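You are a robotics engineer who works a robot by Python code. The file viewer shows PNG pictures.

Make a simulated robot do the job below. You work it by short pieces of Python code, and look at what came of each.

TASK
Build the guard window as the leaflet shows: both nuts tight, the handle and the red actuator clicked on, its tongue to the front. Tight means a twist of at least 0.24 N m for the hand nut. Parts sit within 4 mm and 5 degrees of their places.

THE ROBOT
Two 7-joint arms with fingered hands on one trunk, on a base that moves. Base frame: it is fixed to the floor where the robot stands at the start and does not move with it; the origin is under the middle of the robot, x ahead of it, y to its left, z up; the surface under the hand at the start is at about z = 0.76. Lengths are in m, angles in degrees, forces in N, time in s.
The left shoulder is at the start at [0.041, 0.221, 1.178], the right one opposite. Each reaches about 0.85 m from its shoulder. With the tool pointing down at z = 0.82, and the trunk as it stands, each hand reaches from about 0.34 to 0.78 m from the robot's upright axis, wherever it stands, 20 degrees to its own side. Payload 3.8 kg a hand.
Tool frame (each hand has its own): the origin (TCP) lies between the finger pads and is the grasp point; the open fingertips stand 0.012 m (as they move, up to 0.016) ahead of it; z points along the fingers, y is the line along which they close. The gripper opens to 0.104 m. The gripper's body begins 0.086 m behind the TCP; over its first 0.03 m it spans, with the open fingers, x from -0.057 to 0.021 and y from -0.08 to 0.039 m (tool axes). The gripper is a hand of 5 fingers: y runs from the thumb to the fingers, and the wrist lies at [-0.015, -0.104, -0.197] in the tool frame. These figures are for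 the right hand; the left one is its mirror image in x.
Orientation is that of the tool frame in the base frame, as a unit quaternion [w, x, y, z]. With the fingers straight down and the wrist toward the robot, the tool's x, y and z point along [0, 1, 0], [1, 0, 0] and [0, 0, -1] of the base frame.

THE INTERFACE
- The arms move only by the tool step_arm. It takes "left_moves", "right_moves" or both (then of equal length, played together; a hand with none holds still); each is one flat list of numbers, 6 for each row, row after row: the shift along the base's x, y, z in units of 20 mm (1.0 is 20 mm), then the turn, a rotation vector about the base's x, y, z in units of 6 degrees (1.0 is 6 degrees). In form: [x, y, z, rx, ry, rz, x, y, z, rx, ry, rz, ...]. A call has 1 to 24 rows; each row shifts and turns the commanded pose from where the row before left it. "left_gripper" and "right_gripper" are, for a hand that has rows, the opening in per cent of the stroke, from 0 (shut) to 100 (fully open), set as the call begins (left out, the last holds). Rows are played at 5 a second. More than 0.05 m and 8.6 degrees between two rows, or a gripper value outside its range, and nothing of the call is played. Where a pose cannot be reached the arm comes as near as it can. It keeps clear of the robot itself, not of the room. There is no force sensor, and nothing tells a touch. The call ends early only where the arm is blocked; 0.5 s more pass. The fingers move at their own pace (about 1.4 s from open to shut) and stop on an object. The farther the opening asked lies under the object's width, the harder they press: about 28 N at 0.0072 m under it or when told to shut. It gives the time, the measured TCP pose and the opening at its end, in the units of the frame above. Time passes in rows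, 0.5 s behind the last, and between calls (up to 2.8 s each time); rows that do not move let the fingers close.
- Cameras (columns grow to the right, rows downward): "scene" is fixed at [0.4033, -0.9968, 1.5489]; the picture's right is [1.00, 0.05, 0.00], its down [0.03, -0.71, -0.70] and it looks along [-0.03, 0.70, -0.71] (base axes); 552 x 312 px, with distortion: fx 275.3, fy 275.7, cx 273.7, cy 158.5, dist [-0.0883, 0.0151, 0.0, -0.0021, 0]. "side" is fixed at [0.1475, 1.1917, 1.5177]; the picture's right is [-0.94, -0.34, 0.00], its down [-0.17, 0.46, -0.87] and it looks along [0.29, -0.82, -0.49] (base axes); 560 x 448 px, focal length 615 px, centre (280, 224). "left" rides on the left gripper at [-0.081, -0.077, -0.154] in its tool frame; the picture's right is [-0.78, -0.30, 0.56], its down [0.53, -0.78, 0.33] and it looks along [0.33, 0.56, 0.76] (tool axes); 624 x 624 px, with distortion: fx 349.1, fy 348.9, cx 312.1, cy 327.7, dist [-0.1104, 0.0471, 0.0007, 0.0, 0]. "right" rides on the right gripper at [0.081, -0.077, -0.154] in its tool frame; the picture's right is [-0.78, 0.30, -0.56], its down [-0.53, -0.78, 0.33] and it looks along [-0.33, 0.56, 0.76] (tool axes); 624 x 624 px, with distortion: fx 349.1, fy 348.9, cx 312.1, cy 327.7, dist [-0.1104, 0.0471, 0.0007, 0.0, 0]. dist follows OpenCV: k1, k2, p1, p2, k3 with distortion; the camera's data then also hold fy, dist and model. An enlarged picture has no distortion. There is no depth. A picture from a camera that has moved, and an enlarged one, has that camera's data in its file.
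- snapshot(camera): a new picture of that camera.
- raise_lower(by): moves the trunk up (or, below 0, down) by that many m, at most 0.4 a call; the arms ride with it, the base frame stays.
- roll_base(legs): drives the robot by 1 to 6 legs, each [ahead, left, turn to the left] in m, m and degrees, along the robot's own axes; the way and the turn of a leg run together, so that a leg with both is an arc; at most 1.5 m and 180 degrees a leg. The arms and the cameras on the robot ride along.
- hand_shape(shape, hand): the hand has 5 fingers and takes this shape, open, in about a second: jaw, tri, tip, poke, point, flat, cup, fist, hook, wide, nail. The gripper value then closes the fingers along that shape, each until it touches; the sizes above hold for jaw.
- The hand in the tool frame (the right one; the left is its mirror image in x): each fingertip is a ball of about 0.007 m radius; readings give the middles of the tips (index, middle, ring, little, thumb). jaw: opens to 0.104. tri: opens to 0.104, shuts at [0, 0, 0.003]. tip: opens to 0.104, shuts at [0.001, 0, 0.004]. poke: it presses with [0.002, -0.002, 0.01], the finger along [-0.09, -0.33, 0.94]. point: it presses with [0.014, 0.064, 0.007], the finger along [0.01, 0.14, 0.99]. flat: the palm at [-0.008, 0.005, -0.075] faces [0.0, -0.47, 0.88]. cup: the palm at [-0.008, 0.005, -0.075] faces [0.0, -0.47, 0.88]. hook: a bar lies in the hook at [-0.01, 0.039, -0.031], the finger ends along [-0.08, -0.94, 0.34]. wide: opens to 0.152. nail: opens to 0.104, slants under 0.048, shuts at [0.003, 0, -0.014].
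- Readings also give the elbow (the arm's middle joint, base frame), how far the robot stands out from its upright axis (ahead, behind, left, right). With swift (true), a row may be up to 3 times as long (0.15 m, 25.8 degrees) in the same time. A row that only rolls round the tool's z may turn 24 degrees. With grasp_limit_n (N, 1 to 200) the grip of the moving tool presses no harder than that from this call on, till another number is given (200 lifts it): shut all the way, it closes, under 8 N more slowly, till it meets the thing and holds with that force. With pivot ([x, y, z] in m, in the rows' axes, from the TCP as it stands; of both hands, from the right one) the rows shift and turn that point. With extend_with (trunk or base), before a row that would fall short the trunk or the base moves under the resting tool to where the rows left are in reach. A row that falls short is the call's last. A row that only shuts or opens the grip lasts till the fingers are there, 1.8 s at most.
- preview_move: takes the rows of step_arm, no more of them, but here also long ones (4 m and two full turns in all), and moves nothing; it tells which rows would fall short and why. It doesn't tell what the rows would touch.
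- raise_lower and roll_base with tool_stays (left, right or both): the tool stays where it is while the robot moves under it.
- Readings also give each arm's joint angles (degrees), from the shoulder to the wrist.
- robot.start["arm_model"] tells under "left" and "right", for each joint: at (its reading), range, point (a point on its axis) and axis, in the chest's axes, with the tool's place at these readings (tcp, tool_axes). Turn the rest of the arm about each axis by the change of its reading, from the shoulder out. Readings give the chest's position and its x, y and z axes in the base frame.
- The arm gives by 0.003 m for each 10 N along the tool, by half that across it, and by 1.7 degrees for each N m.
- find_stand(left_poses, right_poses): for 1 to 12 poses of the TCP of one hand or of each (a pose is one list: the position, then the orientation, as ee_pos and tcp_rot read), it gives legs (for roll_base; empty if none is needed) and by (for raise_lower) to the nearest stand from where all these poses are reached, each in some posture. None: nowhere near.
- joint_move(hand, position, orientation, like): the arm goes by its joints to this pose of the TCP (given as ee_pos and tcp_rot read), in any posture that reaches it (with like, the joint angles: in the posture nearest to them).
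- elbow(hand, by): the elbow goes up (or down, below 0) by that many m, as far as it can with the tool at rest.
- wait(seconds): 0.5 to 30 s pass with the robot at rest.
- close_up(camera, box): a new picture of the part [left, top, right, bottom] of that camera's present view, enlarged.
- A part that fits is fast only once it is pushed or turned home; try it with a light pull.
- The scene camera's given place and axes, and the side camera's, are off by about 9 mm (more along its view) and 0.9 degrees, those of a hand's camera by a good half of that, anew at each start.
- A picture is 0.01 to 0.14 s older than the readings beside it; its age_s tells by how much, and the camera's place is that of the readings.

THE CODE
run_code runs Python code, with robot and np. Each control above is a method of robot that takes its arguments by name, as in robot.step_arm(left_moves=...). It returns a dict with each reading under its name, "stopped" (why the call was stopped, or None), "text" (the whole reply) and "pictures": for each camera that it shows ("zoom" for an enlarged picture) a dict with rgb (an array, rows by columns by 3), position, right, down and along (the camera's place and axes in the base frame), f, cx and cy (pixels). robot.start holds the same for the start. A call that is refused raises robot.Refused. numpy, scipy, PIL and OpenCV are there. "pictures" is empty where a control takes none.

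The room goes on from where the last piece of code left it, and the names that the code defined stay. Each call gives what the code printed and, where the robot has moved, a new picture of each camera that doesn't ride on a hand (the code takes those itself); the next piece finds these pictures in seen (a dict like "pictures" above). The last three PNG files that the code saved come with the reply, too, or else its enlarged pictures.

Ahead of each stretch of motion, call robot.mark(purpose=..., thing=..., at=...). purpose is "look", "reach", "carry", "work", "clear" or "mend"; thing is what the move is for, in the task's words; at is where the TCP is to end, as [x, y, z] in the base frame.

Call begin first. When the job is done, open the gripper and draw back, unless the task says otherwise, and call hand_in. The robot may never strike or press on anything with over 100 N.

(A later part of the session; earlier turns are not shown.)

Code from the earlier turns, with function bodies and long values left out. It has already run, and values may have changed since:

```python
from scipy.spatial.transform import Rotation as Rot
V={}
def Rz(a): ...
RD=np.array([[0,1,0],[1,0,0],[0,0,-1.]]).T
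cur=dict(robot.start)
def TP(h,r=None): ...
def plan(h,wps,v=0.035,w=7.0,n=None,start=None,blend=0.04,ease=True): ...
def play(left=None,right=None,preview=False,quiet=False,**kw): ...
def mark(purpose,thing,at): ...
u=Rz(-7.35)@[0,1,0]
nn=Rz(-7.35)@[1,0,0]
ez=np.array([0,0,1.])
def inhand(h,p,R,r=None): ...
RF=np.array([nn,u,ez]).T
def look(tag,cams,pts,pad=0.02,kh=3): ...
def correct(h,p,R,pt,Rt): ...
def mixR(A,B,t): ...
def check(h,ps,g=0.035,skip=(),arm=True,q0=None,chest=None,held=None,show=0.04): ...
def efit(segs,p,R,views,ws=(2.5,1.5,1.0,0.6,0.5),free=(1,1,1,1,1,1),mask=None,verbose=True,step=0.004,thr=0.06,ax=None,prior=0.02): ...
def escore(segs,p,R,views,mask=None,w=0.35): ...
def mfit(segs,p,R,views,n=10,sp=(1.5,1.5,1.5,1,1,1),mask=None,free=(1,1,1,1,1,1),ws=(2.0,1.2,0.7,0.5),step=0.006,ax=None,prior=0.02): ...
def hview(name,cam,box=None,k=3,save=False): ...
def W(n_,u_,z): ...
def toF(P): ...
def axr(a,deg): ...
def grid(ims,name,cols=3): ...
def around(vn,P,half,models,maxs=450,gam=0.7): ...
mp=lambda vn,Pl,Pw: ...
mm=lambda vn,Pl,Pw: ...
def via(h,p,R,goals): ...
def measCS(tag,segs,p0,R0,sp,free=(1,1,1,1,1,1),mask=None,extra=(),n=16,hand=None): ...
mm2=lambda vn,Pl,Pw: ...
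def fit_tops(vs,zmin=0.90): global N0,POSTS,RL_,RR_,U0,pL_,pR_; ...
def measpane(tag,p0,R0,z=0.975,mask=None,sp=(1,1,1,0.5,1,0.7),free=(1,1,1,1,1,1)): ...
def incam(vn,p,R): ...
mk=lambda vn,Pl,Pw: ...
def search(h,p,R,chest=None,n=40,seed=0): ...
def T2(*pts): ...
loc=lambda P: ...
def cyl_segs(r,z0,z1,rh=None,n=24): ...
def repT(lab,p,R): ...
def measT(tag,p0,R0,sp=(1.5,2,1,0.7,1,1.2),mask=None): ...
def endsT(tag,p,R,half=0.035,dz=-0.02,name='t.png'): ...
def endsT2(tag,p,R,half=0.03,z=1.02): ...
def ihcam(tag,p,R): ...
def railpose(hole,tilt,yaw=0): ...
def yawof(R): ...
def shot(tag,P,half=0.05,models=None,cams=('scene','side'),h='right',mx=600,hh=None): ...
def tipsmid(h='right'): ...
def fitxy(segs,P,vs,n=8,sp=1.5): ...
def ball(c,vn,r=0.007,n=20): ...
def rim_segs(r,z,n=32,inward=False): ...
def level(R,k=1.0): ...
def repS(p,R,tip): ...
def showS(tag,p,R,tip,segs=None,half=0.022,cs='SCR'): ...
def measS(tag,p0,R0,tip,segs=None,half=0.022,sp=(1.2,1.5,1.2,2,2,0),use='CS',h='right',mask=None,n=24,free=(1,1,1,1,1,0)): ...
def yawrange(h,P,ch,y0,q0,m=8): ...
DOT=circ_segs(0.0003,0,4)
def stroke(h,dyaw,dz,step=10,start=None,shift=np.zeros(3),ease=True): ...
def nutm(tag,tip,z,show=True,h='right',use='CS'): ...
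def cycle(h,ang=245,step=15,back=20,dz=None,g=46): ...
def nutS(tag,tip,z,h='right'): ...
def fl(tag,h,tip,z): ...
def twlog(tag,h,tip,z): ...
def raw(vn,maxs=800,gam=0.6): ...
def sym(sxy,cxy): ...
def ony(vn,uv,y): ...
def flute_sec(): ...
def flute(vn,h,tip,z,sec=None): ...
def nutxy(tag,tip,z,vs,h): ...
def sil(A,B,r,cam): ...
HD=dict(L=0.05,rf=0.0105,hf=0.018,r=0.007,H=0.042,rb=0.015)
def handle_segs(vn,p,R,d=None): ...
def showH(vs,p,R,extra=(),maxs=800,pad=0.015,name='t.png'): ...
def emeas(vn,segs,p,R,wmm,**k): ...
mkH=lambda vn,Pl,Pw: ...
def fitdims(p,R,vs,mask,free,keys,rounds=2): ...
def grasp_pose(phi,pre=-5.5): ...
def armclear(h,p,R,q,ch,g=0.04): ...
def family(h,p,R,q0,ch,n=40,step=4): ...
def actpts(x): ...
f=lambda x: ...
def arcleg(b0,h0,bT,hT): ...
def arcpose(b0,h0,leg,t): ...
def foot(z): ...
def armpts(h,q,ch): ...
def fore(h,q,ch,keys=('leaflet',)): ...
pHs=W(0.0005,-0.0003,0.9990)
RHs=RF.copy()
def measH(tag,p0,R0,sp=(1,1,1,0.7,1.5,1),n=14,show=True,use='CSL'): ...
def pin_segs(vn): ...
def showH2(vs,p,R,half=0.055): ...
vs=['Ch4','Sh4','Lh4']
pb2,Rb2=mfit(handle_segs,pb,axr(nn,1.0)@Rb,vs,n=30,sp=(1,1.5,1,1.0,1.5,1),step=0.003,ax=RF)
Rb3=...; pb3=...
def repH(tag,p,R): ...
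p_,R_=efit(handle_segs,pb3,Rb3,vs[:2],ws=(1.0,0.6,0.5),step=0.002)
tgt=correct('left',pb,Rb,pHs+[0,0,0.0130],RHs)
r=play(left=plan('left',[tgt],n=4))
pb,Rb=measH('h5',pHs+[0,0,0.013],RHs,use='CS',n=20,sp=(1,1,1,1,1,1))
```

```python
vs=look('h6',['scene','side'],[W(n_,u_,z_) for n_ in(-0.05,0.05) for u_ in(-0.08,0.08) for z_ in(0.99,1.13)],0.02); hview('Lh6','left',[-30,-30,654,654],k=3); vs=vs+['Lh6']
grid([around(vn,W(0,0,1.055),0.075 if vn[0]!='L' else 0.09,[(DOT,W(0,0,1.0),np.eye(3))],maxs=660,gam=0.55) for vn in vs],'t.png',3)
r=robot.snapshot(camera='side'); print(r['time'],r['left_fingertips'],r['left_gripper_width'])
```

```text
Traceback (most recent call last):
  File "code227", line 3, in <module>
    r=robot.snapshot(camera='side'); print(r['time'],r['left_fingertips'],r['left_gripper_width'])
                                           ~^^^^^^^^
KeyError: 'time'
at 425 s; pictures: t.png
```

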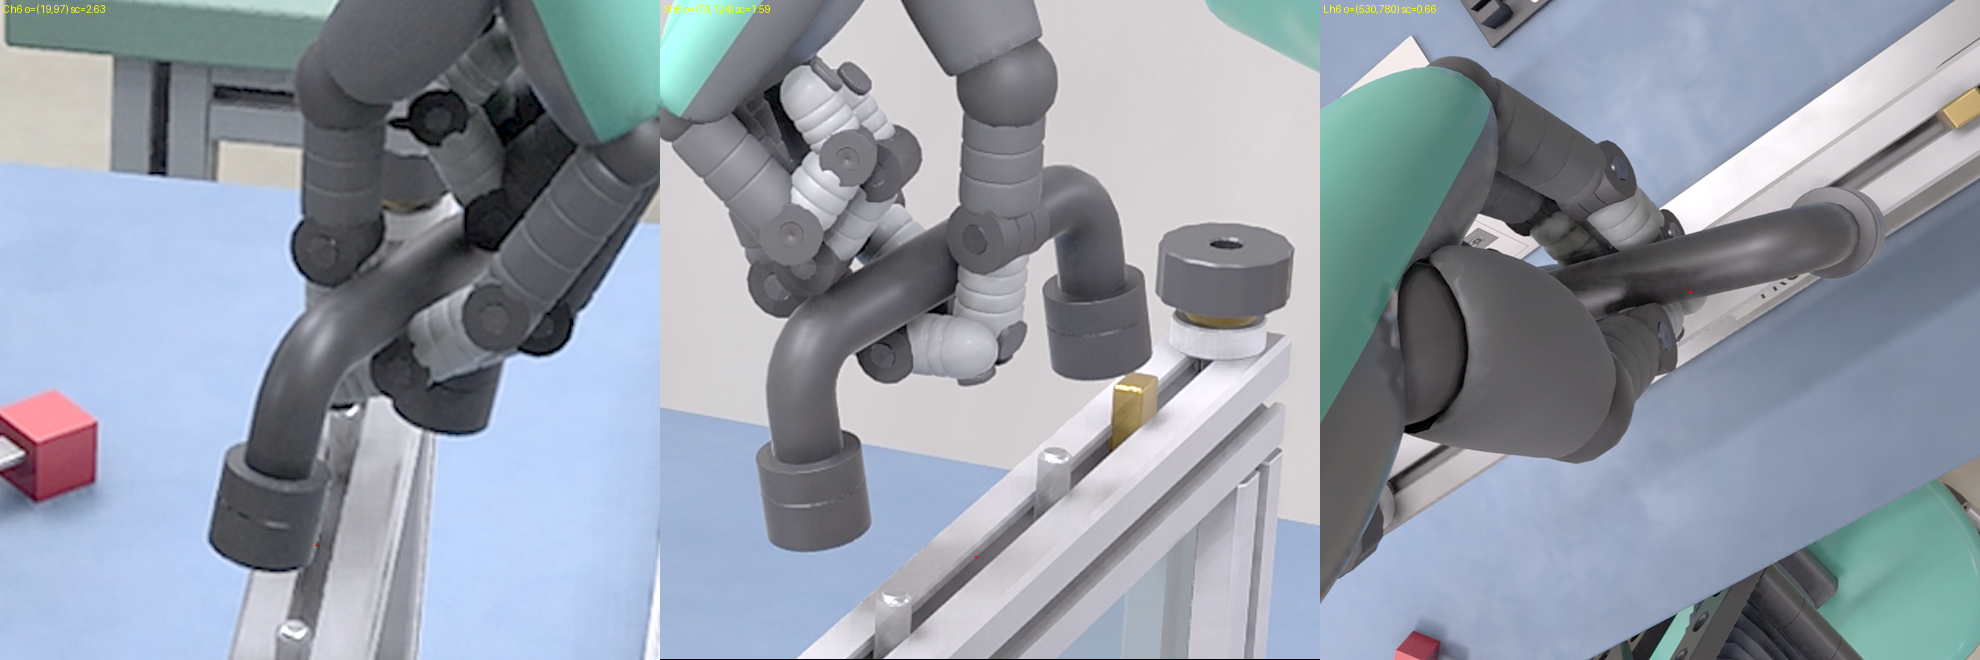

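```python
fR=T2((265,545),(1096,358)); 
print(toF(fR))
# left foot: side picture centre of its bottom, and scene
fL=T2((443,410),(819,528)); print(toF(fL), np.linalg.norm(fL-fR))
y=(fL-fR)/np.linalg.norm(fL-fR); z=ez-y*(ez@y); z/=np.linalg.norm(z); R0_=np.array([np.cross(y,z),y,z]).T
pb,Rb=mfit(handle_segs,(fL+fR)/2,R0_,vs,n=40,sp=(1.5,1.5,1.5,1.5,2.5,1.5),step=0.003,ax=RF); repH('all',pb,Rb)
p_,R_=efit(handle_segs,pb,Rb,vs[:2],ws=(1.0,0.6,0.5),step=0.002); repH('CS',p_,R_)
showH2(vs,p_,R_,0.06)
```

```text
[ 0.4325 -0.1135  1.0318] {'Ch6': [0.2, -0.0], 'Sh6': [0.1, 0.0]}
[-0.0063 -0.0549  1.0318]
[ 0.4745 -0.0245  1.0163] {'Ch6': [-0.9, 0.2], 'Sh6': [-0.5, -0.2]}
[0.024  0.0386 1.0163] 0.09956199821187887
scores [(159, np.float64(0.0)), (159, np.float64(0.1)), (158, np.float64(0.0)), (156, np.float64(0.4)), (156, np.float64(0.3)), (149, np.float64(1.3))]
{'Ch6': (80, 0.37), 'Sh6': (72, 0.14), 'Lh6': (44, 0.06)}
all feet centre [   8.2   -9.3 1023.4] rot(n,u,z) [ -7.85   7.67 -19.05] bar in tool [ -0.4   6.1 -18.3] | feet R [  -7.5  -56.1 1031.2] L [  24.    37.5 1015.6]
{'Ch6': (117, 0.18), 'Sh6': (105, 0.06)}
CS feet centre [   8.1   -8.6 1023.6] rot(n,u,z) [ -7.87   6.96 -18.97] bar in tool [  0.4   5.3 -18.2] | feet R [  -7.6  -55.4 1031.3] L [  23.9   38.2 1015.9]
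at 425 s; pictures: t.png
```

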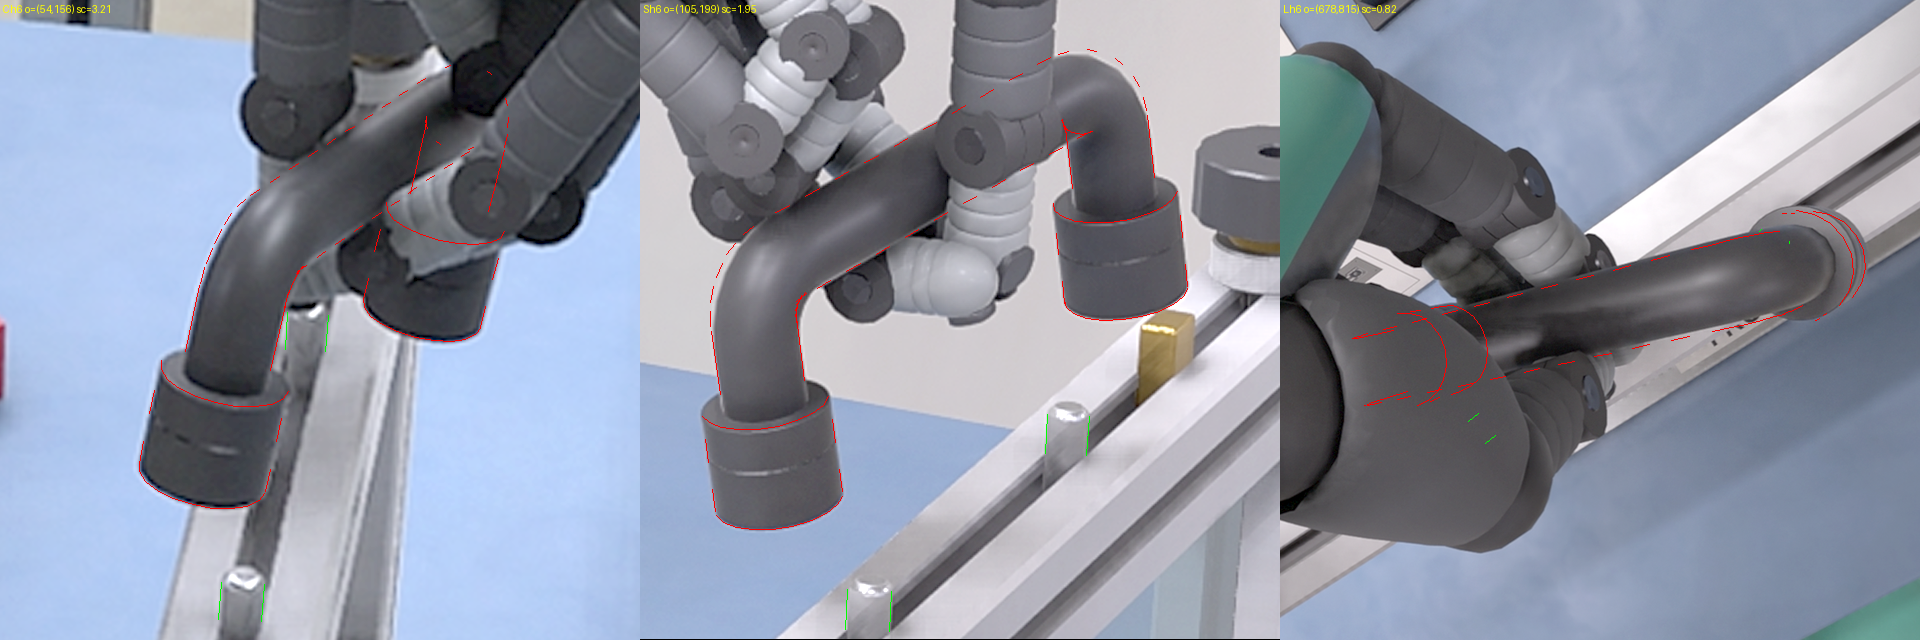

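```python
HD.update(H=0.044,rb=0.012,r=0.0077)
pb,Rb=efit(handle_segs,p_,R_,vs[:2],ws=(1.0,0.6,0.5),step=0.002); repH('CS',pb,Rb)
tgt=correct('left',pb,Rb,pHs+[0,0,0.016],RHs)
ps=plan('left',[tgt],n=7); check('left',ps,g=0.008)
mark('mend','handle',tgt[0])
r=play(left=ps); print(cur['left_fingertips'])
pb,Rb=measH('h7',pHs+[0,0,0.016],RHs,use='CS',n=30,sp=(1.5,1.5,1.5,1.5,2.5,1.5))
```

```text
{'Ch6': (110, 0.12), 'Sh6': (103, 0.07)}
CS feet centre [   8.1   -8.6 1023.7] rot(n,u,z) [ -7.95   6.85 -18.97] bar in tool [  0.4   5.5 -17.8] | feet R [  -7.6  -55.4 1031.4] L [  23.9   38.2 1015.9]
clear: {'top': (23, 6, 'hand0')} | q_end [  96.   72. -108.  115.   77.  -90.  138.] min margin 25 err 0.0
t 426.9 7 rows
left [ 0.4333 -0.0609  1.0458] err mm [-0.8 -1.  -1. ] deg [-0.09  0.43 -0.46] w 0.0025 elbow [0.5818, 0.2167, 1.3399] q [98.8, 72.3, -110.9, 114.7, 78.0, -88.7, 137.3]
[[-0.0117, 0.0061, 0.0032], [0.0066, 0.0031, 0.0004], [0.0245, -0.0032, -0.0653], [0.0368, -0.0053, -0.0709], [-0.002, 0.0021, -0.0011]]
scores [(90, np.float64(0.0)), (90, np.float64(0.0)), (90, np.float64(0.0)), (90, np.float64(0.0)), (90, np.float64(0.0)), (90, np.float64(0.0))]
{'Ch7': (74, 0.19), 'Sh7': (59, 0.08)}
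CS feet centre [   1.9   -2.5 1015.6] rot(n,u,z) [-1.55 -1.46 -1.22] bar in tool [ -1.9   6.6 -17.8] | feet R [   0.8  -52.5 1017. ] L [   3.    47.5 1014.3]
at 427 s; pictures: scene, side, t.png
```

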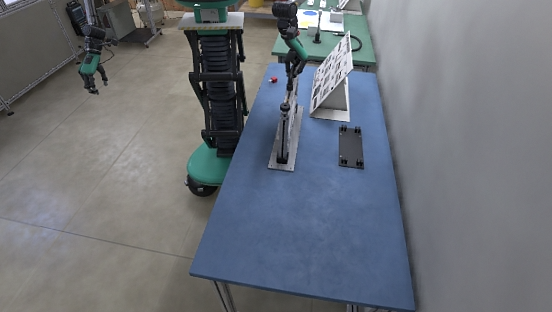

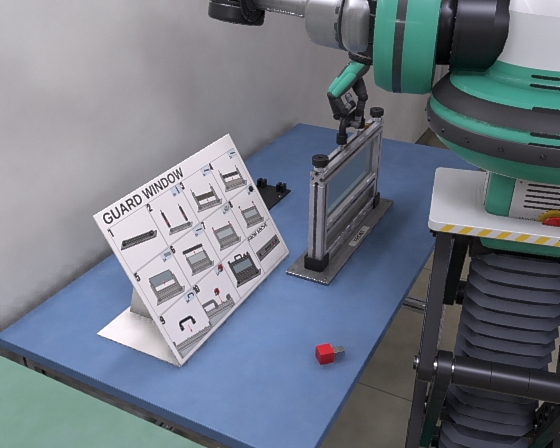

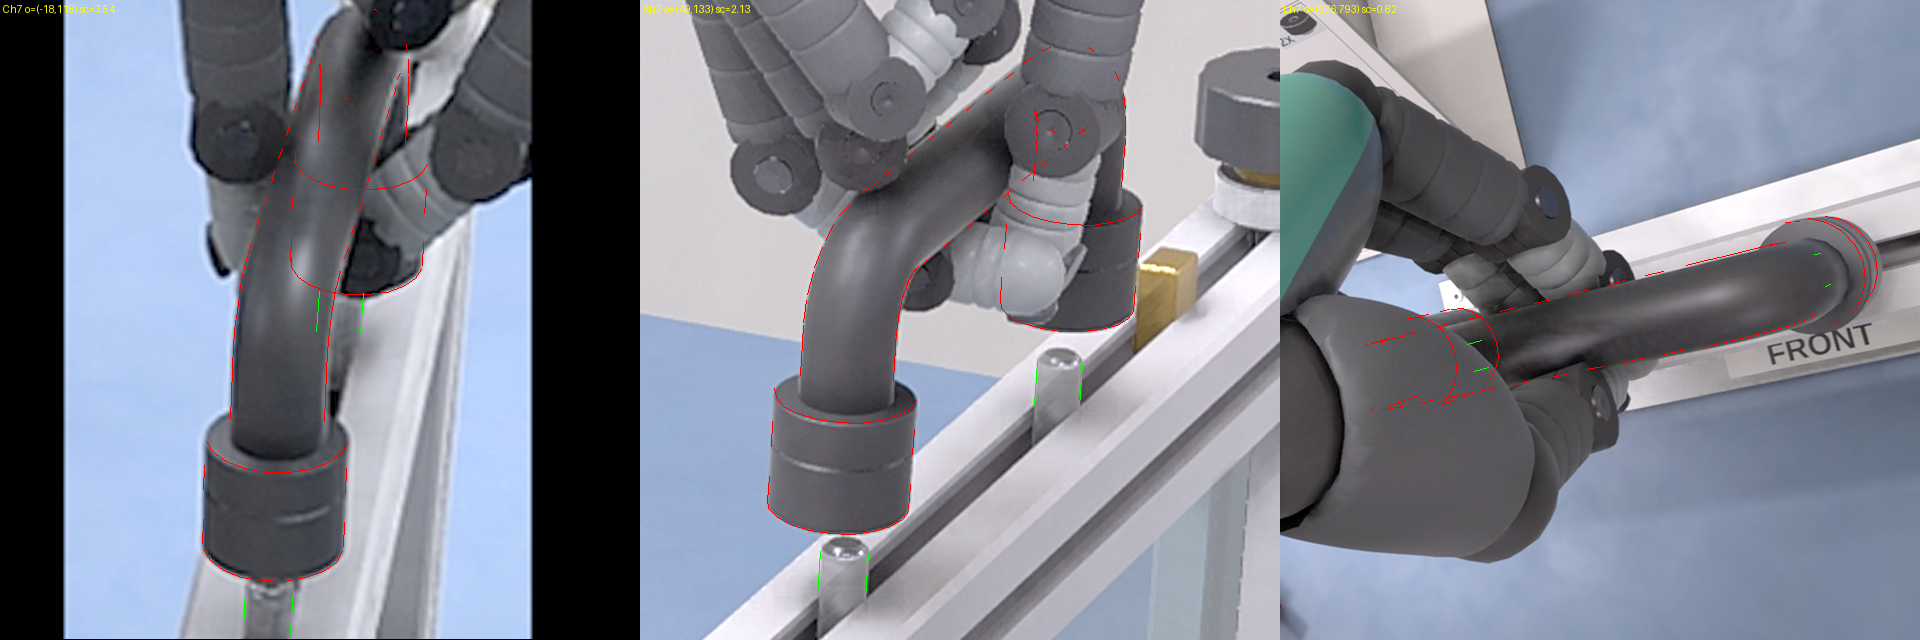

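```python
tgt=correct('left',pb,Rb,pHs+[0,0,0.0118],RHs)
mark('carry','handle',tgt[0]-[0,0,0.0118])
r=play(left=plan('left',[tgt],n=3)); print(cur['left_fingertips'])
pb,Rb=measH('h8',pHs+[0,0,0.0118],RHs,use='CS',n=20,sp=(1,1,1,1,1.5,1))
```

```text
t 428.0 3 rows
left [ 0.4332 -0.0597  1.0404] err mm [-0.4 -0.9 -1.9] deg [-0.15  0.16 -0.35] w 0.0011 elbow [0.5826, 0.2134, 1.3426] q [98.2, 71.6, -110.8, 113.0, 80.0, -88.8, 137.3]
[[-0.0068, 0.0081, 0.0041], [0.0075, 0.0026, 0.001], [0.0245, -0.0032, -0.0653], [0.0368, -0.0053, -0.0709], [-0.0018, 0.0037, -0.0008]]
scores [(43, np.float64(0.0)), (42, np.float64(0.8)), (41, np.float64(2.9)), (38, np.float64(1.4)), (36, np.float64(1.3)), (35, np.float64(2.1))]
{'Ch8': (57, 0.36), 'Sh8': (37, 0.15)}
CS feet centre [  -0.9   -1.6 1012. ] rot(n,u,z) [-1.1   4.57  0.62] bar in tool [ -2.9   7.2 -20.2] | feet R [  -0.4  -51.6 1013. ] L [  -1.5   48.4 1011.1]
at 428 s; pictures: scene, side, t.png
```

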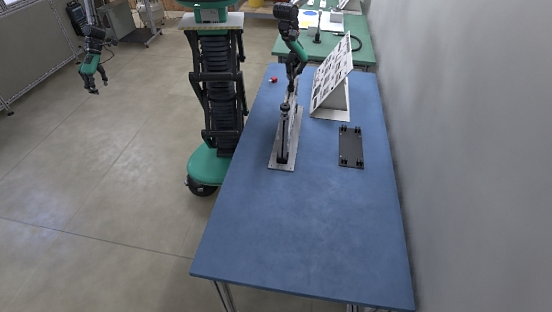

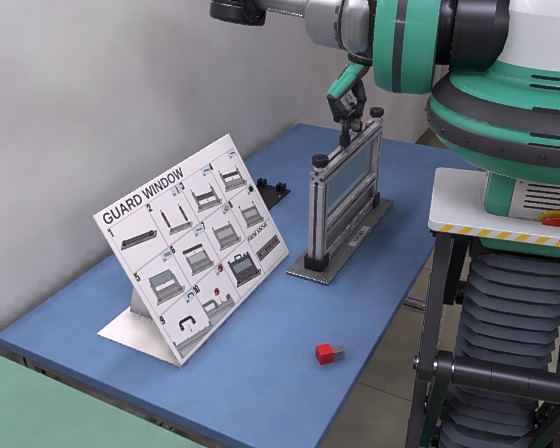

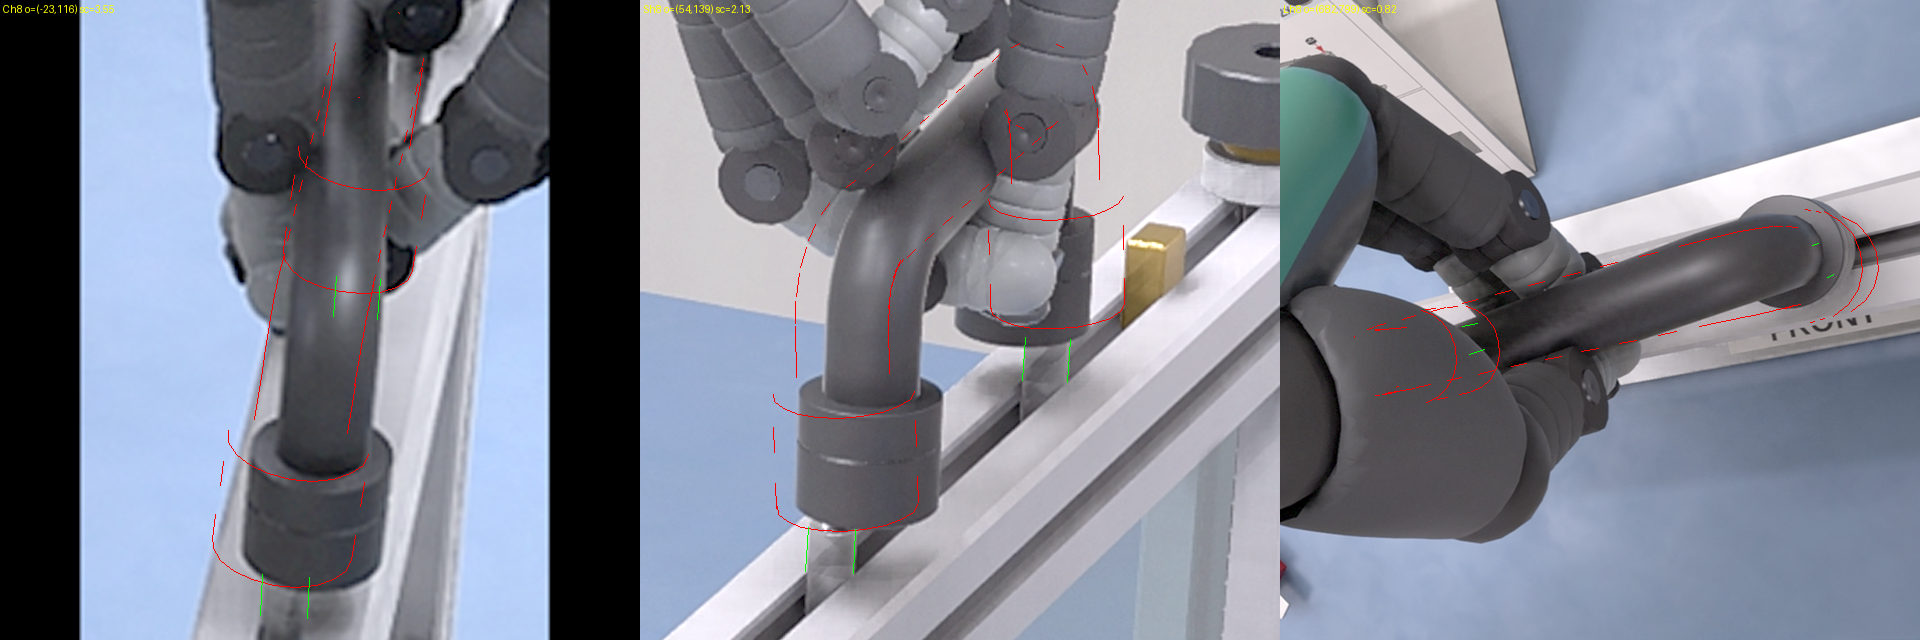

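```python
vs=['Ch8','Sh8','Lh8']
pb,Rb=mfit(handle_segs,pHs+[0,0,0.0118],Rz(6)@RHs,vs[:2],n=40,sp=(1.5,1.5,1.5,1.5,2.5,1.5),step=0.003,ax=RF); repH('CS',pb,Rb)
showH2(vs,pb,Rb,0.055)
tp,tR=TP('left'); print('bar axis in tool',(tR.T@Rb[:,1]).round(3),'tool euler',Rot.from_matrix(RF.T@tR@RD.T).as_euler('ZYX',degrees=True).round(1))
print([k for k in V['Lh8']['r']][:5]); r=robot.close_up(camera='side',box=[300,80,400,160]); print(r['text'][:600])
```

```text
scores [(73, np.float64(0.0)), (73, np.float64(0.2)), (72, np.float64(0.0)), (72, np.float64(1.4)), (72, np.float64(1.8)), (72, np.float64(3.2))]
{'Ch8': (66, 0.18), 'Sh8': (44, 0.1)}
CS feet centre [  -0.3   -1.1 1011.8] rot(n,u,z) [0.5  1.6  5.61] bar in tool [ -3.1   5.7 -19.4] | feet R [   4.6  -50.8 1011.3] L [  -5.1   48.7 1012.3]
bar axis in tool [ 0.977  0.209 -0.04 ] tool euler [19.  23.3  3.6]
['stopped', 'text', 'time', 'left_ee_pos', 'left_tcp_rot']
5.60 times; it has an f, cx and cy of its own
at 428 s; pictures: t.png
```

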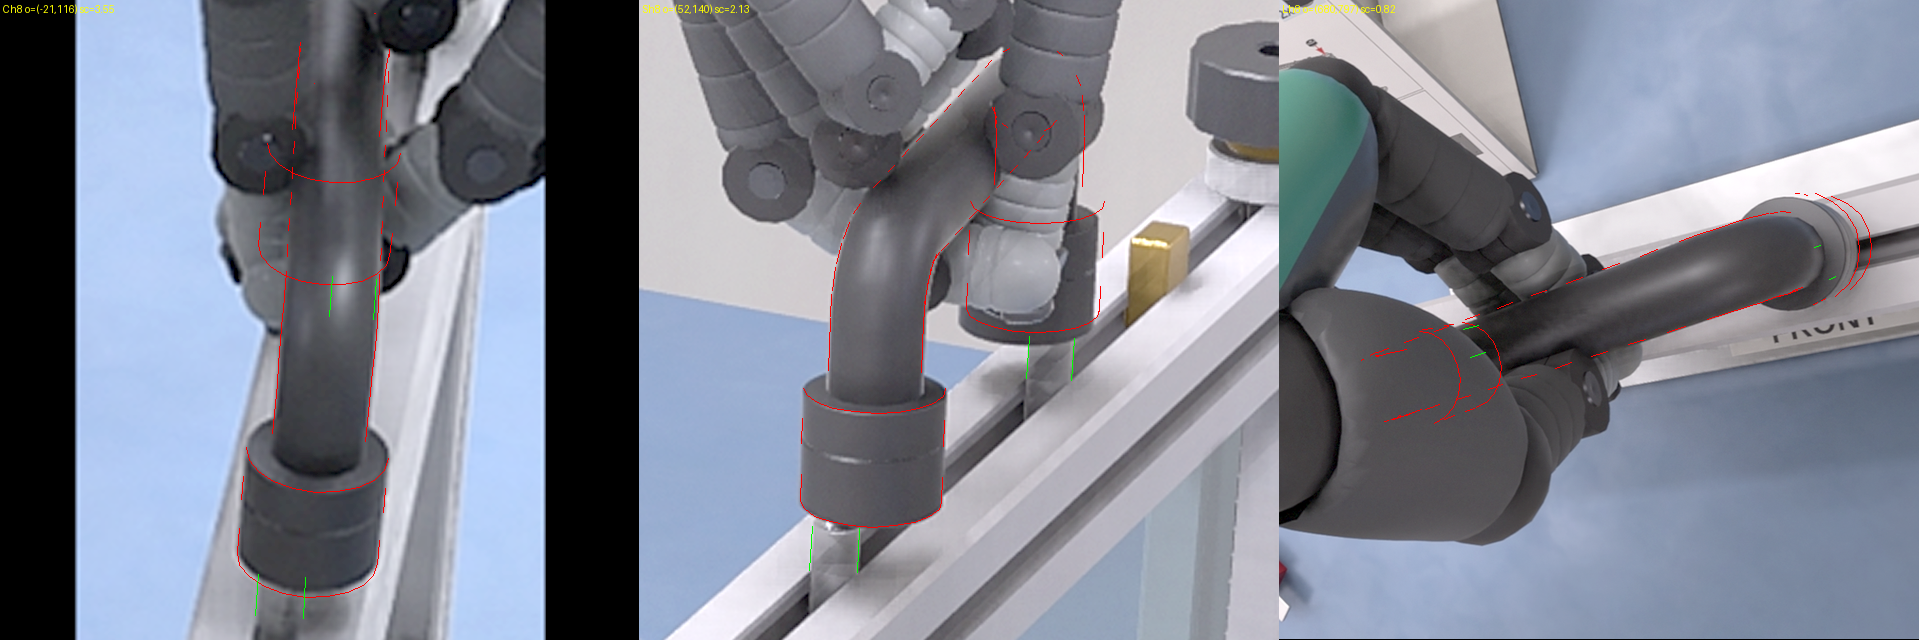

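```python
def maskH(vn,Pl,Pw):
    if vn[0]=='C': return Pl[1]>0.02 and Pl[2]<0.04       # far leg hidden
    if vn[0]=='S': return Pl[1]<0.0 and Pl[2]>0.008       # far leg behind the thumb
    return Pl[1]>0.0
pb,Rb=mfit(handle_segs,pb+u*0.0035,axr(nn,1)@Rb,vs,n=40,sp=(1,1.5,1,1,1.5,1),step=0.002,ax=RF,mask=maskH); repH('all',pb,Rb)
p_,R_=efit(handle_segs,pb,Rb,vs[:2],ws=(0.8,0.6,0.5),step=0.002,mask=maskH); repH('CS',p_,R_)
showH2(vs,p_,R_,0.055)
```

```text
scores [(125, np.float64(0.0)), (125, np.float64(0.1)), (125, np.float64(0.2)), (124, np.float64(0.1)), (124, np.float64(0.1)), (124, np.float64(0.1))]
{'Ch8': (62, 0.1), 'Sh8': (36, 0.11), 'Lh8': (41, 0.07)}
all feet centre [  -0.8    0.7 1012.1] rot(n,u,z) [0.87 1.84 5.87] bar in tool [ -1.5   5.7 -19.7] | feet R [   4.3  -49.  1011.3] L [  -5.9   50.4 1013. ]
{'Ch8': (89, 0.11), 'Sh8': (55, 0.09)}
CS feet centre [  -1.5    4.1 1011.6] rot(n,u,z) [2.59 2.05 6.4 ] bar in tool [  0.7   6.2 -19.1] | feet R [   4.   -45.5 1009.2] L [  -7.1   53.8 1013.9]
at 428 s; pictures: t.png
```

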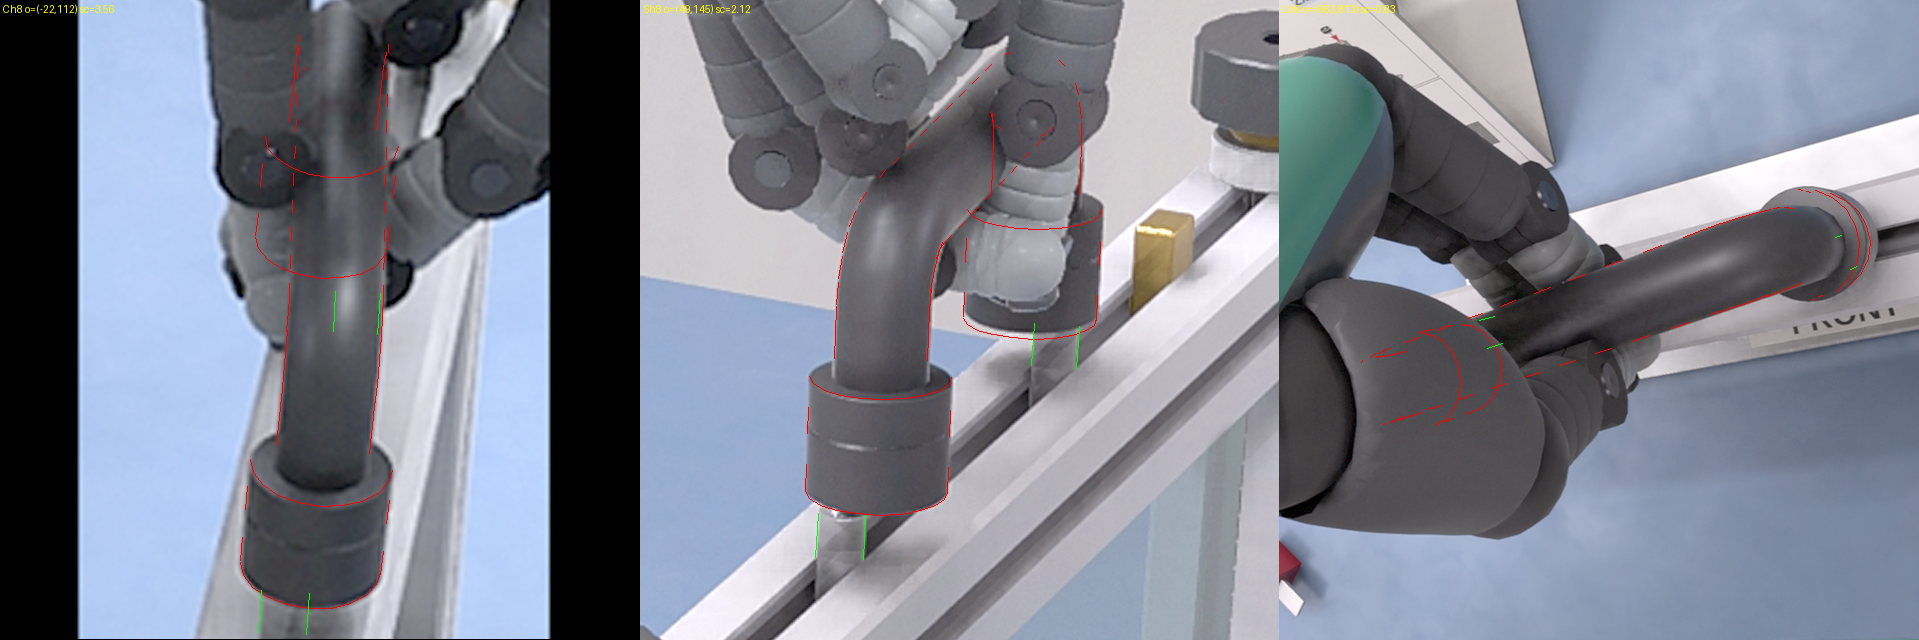

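```python
def maskH(vn,Pl,Pw):
    if vn[0]=='C': return Pl[1]>-0.02          # only the near leg
    if vn[0]=='S': return Pl[1]<0.015 and Pl[2]>0.004
    return Pl[1]>0.0
def fitH(vs,p0,R0,n=24,sp=(1,1.5,1,1,1.5,1)):
    for vn in vs[:2]: V[vn]['occ']=np.zeros((0,4))
    p,R=mfit(handle_segs,p0,R0,vs[:2],n=n,sp=sp,step=0.002,ax=RF,mask=maskH); repH('CS',p,R); return p,R
pb,Rb=fitH(vs,(pb+p_)/2,mixR(Rb,R_,0.5)); showH2(vs,pb,Rb,0.055)
```

```text
scores [(83, np.float64(0.0)), (83, np.float64(0.0)), (83, np.float64(0.0)), (83, np.float64(0.0)), (83, np.float64(0.0)), (83, np.float64(0.0))]
{'Ch8': (51, 0.08), 'Sh8': (64, 0.09)}
CS feet centre [  -1.2    2.9 1011.8] rot(n,u,z) [1.96 1.85 6.21] bar in tool [ -0.1   6.  -19.3] | feet R [   4.2  -46.8 1010. ] L [  -6.6   52.6 1013.6]
at 428 s; pictures: t.png
```

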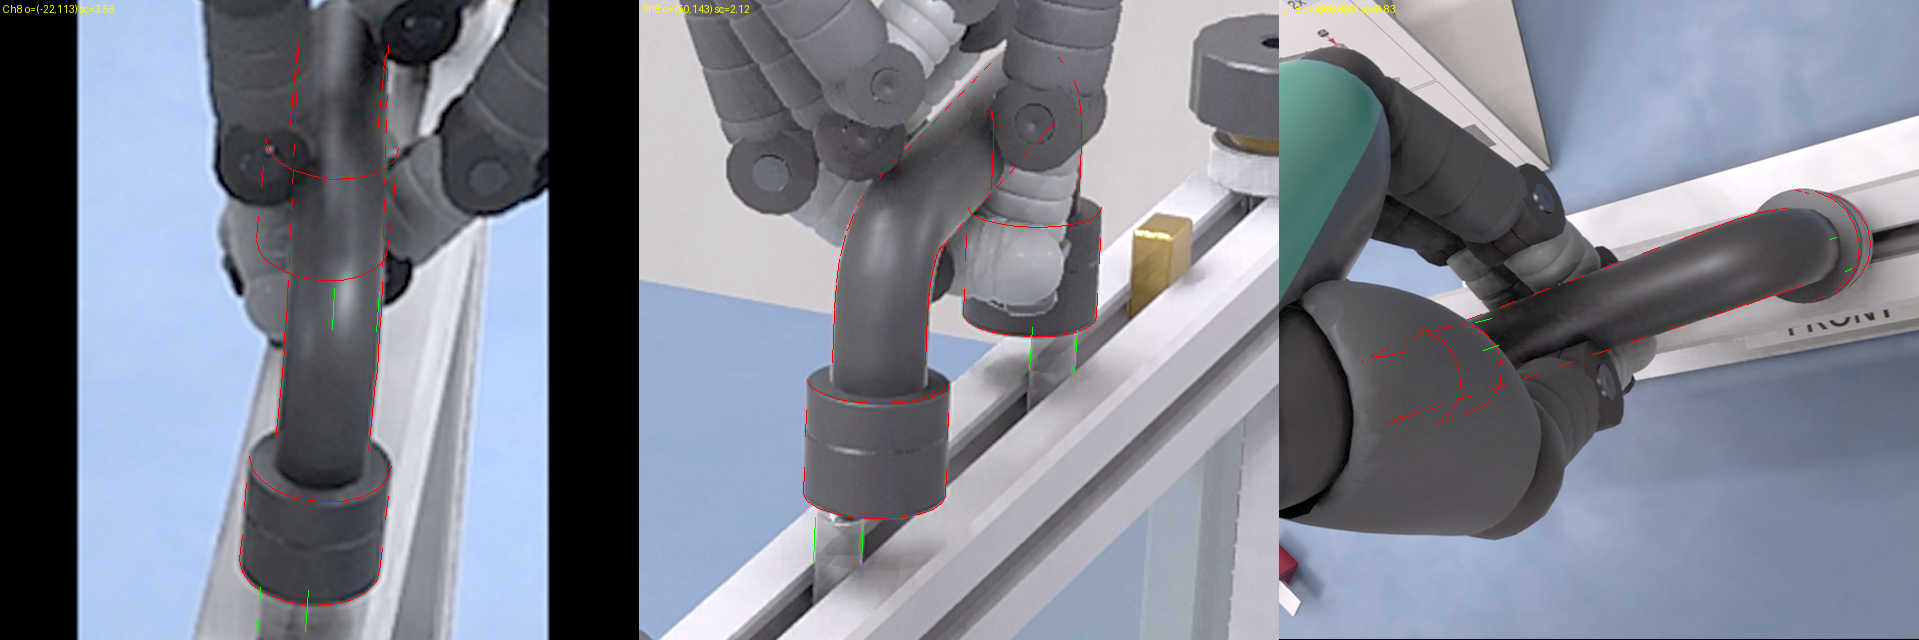

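```python
tgt=correct('left',pb,Rb,pHs+[0,0,0.0118],RHs)
r=play(left=plan('left',[tgt],n=3)+[tgt]*1,grasp_limit_n=8); print(cur['left_fingertips'])
def measH(tag,p0,R0,n=30,sp=(1.5,2,1.5,1.5,2,2.5)):
    vs=look(tag,['scene','side'],[p0+u*s*0.12+ez*z+nn*t for s in(-1,1) for z in(-0.05,0.07) for t in(-0.02,0.02)],0.02); hview('L'+tag,'left',[-30,-30,654,654],k=3); vs=vs+['L'+tag]
    p,R=fitH(vs,p0,R0,n,sp); showH2(vs,p,R); return p,R
pb,Rb=measH('h9',pHs+[0,0,0.0118],RHs)
```

```text
t 429.1 4 rows
left [ 0.4347 -0.0608  1.0406] err mm [ 0.8 -1.1 -0.4] deg [-0.26  0.3  -0.4 ] w 0.0 elbow [0.5828, 0.2174, 1.3404] q [98.0, 72.6, -111.0, 115.3, 75.6, -87.3, 133.5]
[[-0.0078, 0.0042, 0.0052], [0.0083, 0.0015, 0.001], [0.0245, -0.0032, -0.0653], [0.0368, -0.0053, -0.0709], [-0.001, 0.004, -0.0006]]
scores [(84, np.float64(0.0)), (84, np.float64(0.0)), (83, np.float64(0.6)), (83, np.float64(0.5)), (83, np.float64(0.3)), (82, np.float64(1.7))]
{'Ch9': (51, 0.12), 'Sh9': (63, 0.17)}
CS feet centre [   2.3    1.4 1012.5] rot(n,u,z) [-1.36 -2.48 -0.24] bar in tool [  2.8   5.2 -19.2] | feet R [   2.1  -48.6 1013.7] L [   2.5   51.4 1011.3]
at 429 s; pictures: scene, side, t.png
```

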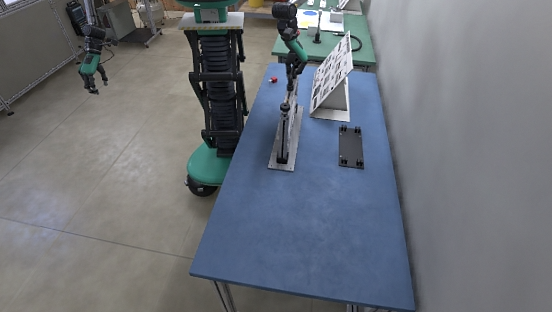

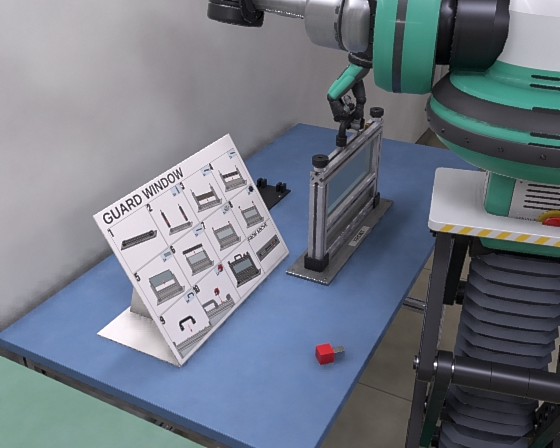

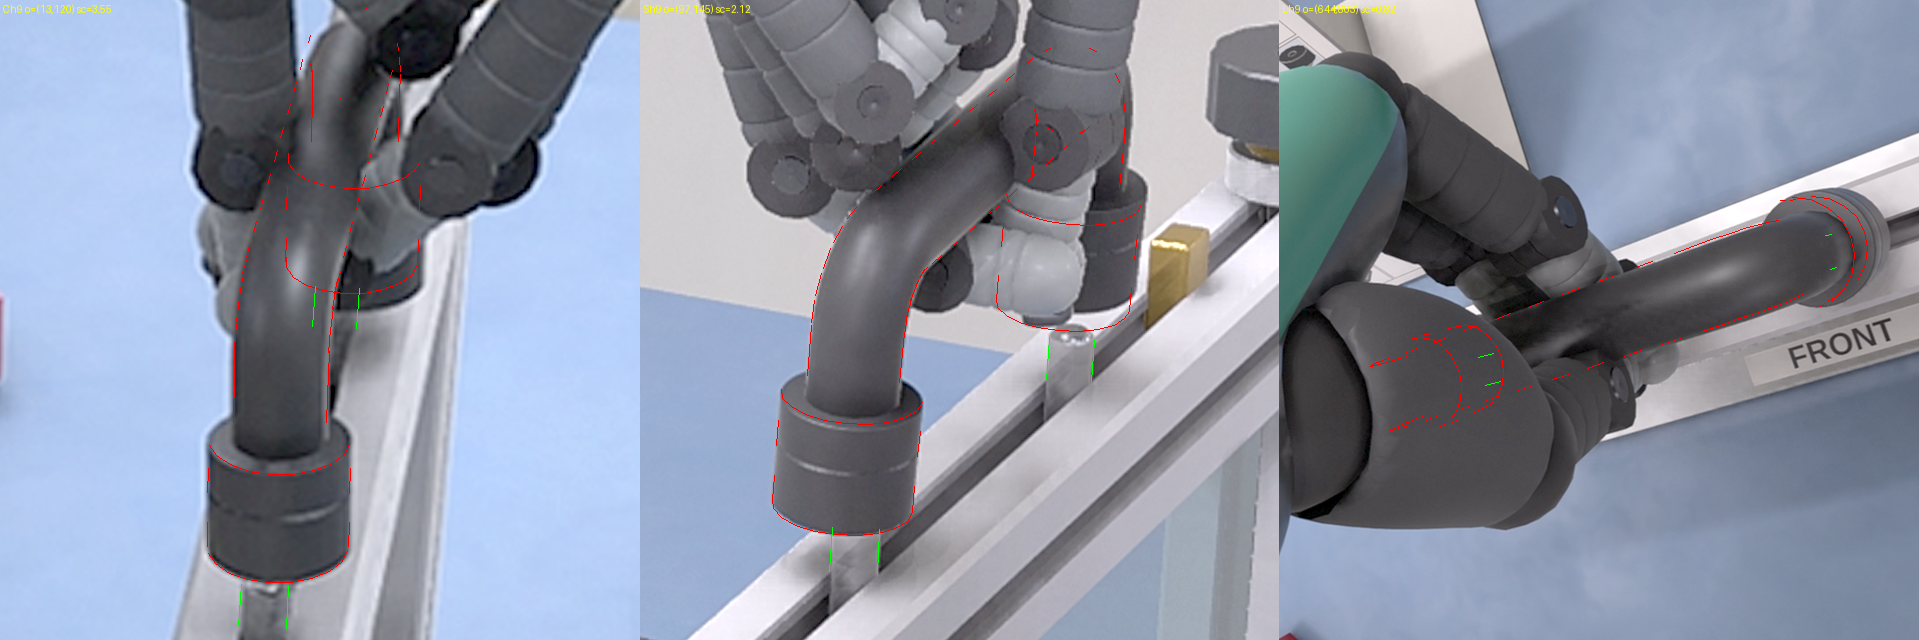

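```python
def maskH(vn,Pl,Pw):
    if vn[0]=='C': return Pl[1]>-0.02 and not (Pl[1]>0.035 and Pl[0]>0.002 and Pl[2]<0.010)
    if vn[0]=='S': return Pl[1]<0.015 and not (Pl[1]<-0.035 and Pl[0]<-0.003 and Pl[2]<0.022)
    return Pl[1]>0.0
def fitH(vs,p0,R0,n=4,sp=(0.7,0.7,0.7,0.5,1.5,1.5),rolls=np.arange(-6,6.1,1.0)):
    for vn in vs[:2]: V[vn]['occ']=np.zeros((0,4))
    rs=np.random.RandomState(0); out=[]
    for ro in rolls:
        for i in range(n):
            d=rs.randn(6)*sp*(i>0); pp=p0+u*ro*0.00115+RF@d[:3]*1e-3; RR=Rot.from_rotvec(RF@np.radians(d[3:]+[ro,0,0])).as_matrix()@R0
            try: pp,RR=efit(handle_segs,pp,RR,vs[:2],ws=(2.0,1.2,0.7,0.5) if i%2 else (1.0,0.7,0.5),mask=maskH,verbose=False,step=0.002,ax=RF)
            except Exception: continue
            out.append((escore(handle_segs,pp,RR,vs[:2],maskH),pp,RR))
    out.sort(key=lambda o:-o[0]); print([(round(o[0]),round(toF(o[1])[1]*1e3,1)) for o in out[:14]])
    repH('CS',*out[0][1:]); return out[0][1:]
vs=['Ch9','Sh9','Lh9']
pb,Rb=fitH(vs,pb,Rb); showH2(vs,pb,Rb,0.055)
```

```text
[(91, np.float64(-2.4)), (91, np.float64(-2.7)), (91, np.float64(-2.7)), (91, np.float64(-2.7)), (91, np.float64(-2.7)), (91, np.float64(-2.7)), (91, np.float64(-2.7)), (91, np.float64(-2.7)), (91, np.float64(-2.7)), (91, np.float64(-2.7)), (91, np.float64(-2.7)), (91, np.float64(-2.7)), (91, np.float64(-2.7)), (82, np.float64(4.9))]
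CS feet centre [   3.3   -2.4 1012.9] rot(n,u,z) [-3.27 -3.3  -0.85] bar in tool [  0.4   5.  -19.4] | feet R [   2.5  -52.3 1015.7] L [   4.1   47.5 1010. ]
at 429 s; pictures: t.png
```

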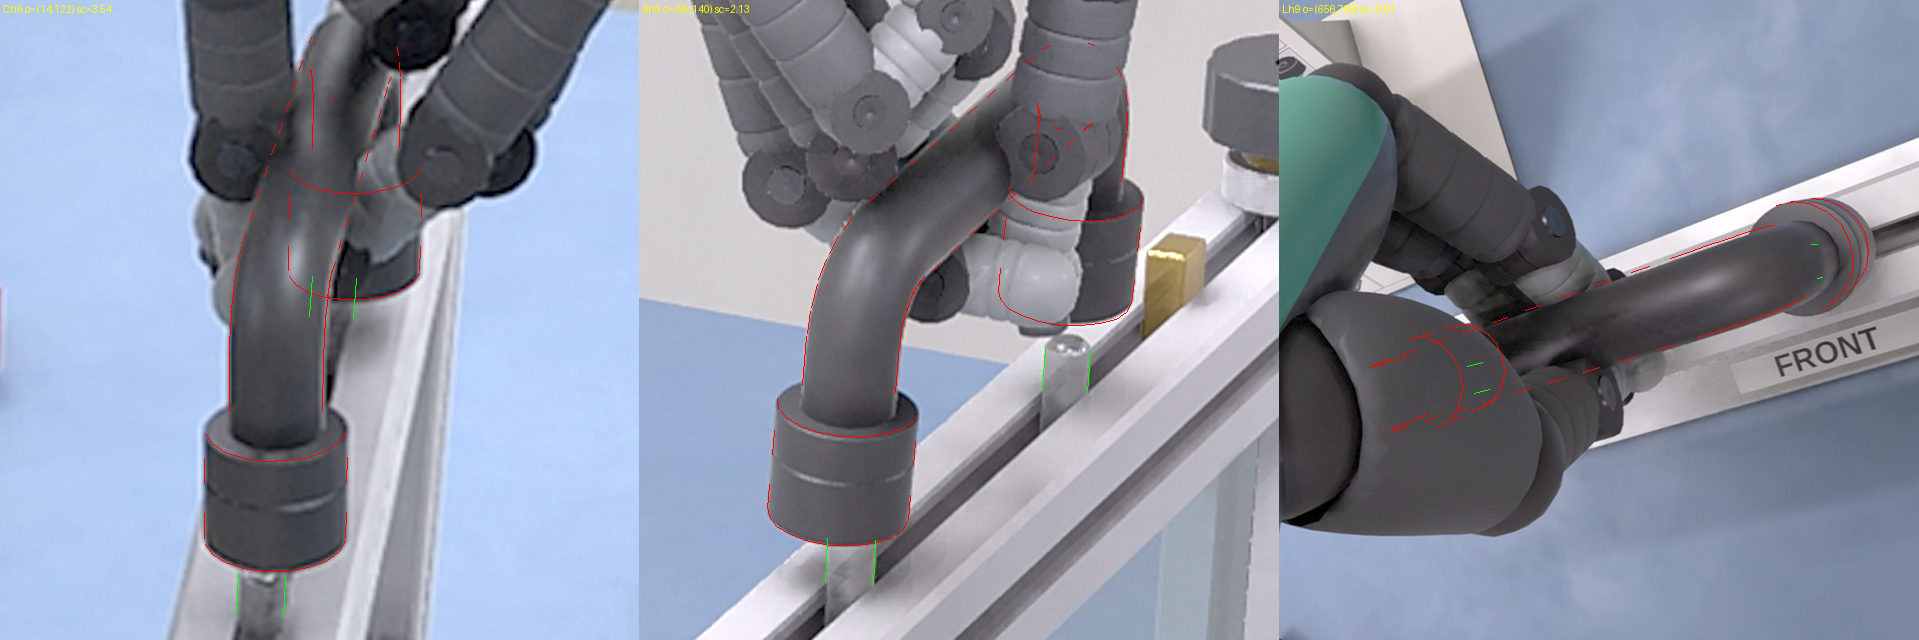

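```python
ih1=inhand('left',pb,Rb)
tgt=correct('left',pb,Rb,pHs+[0,0,0.0115],RHs)
r=play(left=plan('left',[tgt],n=3)); print(cur['left_fingertips'])
def measH(tag,p0,R0,**k):
    vs=look(tag,['scene','side'],[p0+u*s*0.12+ez*z+nn*t for s in(-1,1) for z in(-0.05,0.07) for t in(-0.02,0.02)],0.02); hview('L'+tag,'left',[-30,-30,654,654],k=3); vs=vs+['L'+tag]
    p,R=fitH(vs,p0,R0,**k); showH2(vs,p,R); return p,R
pb,Rb=measH('h10',pHs+[0,0,0.0115],RHs)
```

```text
t 430.2 3 rows
left [ 0.4331 -0.0609  1.0384] err mm [ 0.3 -1.6 -0.9] deg [-0.2  -0.07 -0.22] w 0.0 elbow [0.5831, 0.2103, 1.3414] q [97.3, 70.9, -110.3, 111.3, 80.6, -88.1, 130.8]
[[-0.0078, 0.0039, 0.0034], [0.0083, 0.0015, 0.001], [0.0245, -0.0032, -0.0653], [0.0368, -0.0053, -0.0709], [-0.001, 0.004, -0.0006]]
[(88, np.float64(-0.6)), (87, np.float64(-0.6)), (85, np.float64(0.4)), (85, np.float64(0.4)), (85, np.float64(0.5)), (76, np.float64(5.9)), (74, np.float64(-1.2)), (72, np.float64(-0.7)), (72, np.float64(6.0)), (71, np.float64(-0.8)), (71, np.float64(-1.5)), (68, np.float64(-0.6)), (67, np.float64(-3.2)), (66, np.float64(1.2))]
CS feet centre [   2.8   -0.6 1010.6] rot(n,u,z) [-0.33 -2.89  1.16] bar in tool [  0.9   5.5 -20.1] | feet R [   3.8  -50.6 1010.9] L [   1.8   49.4 1010.3]
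at 430 s; pictures: scene, side, t.png
```

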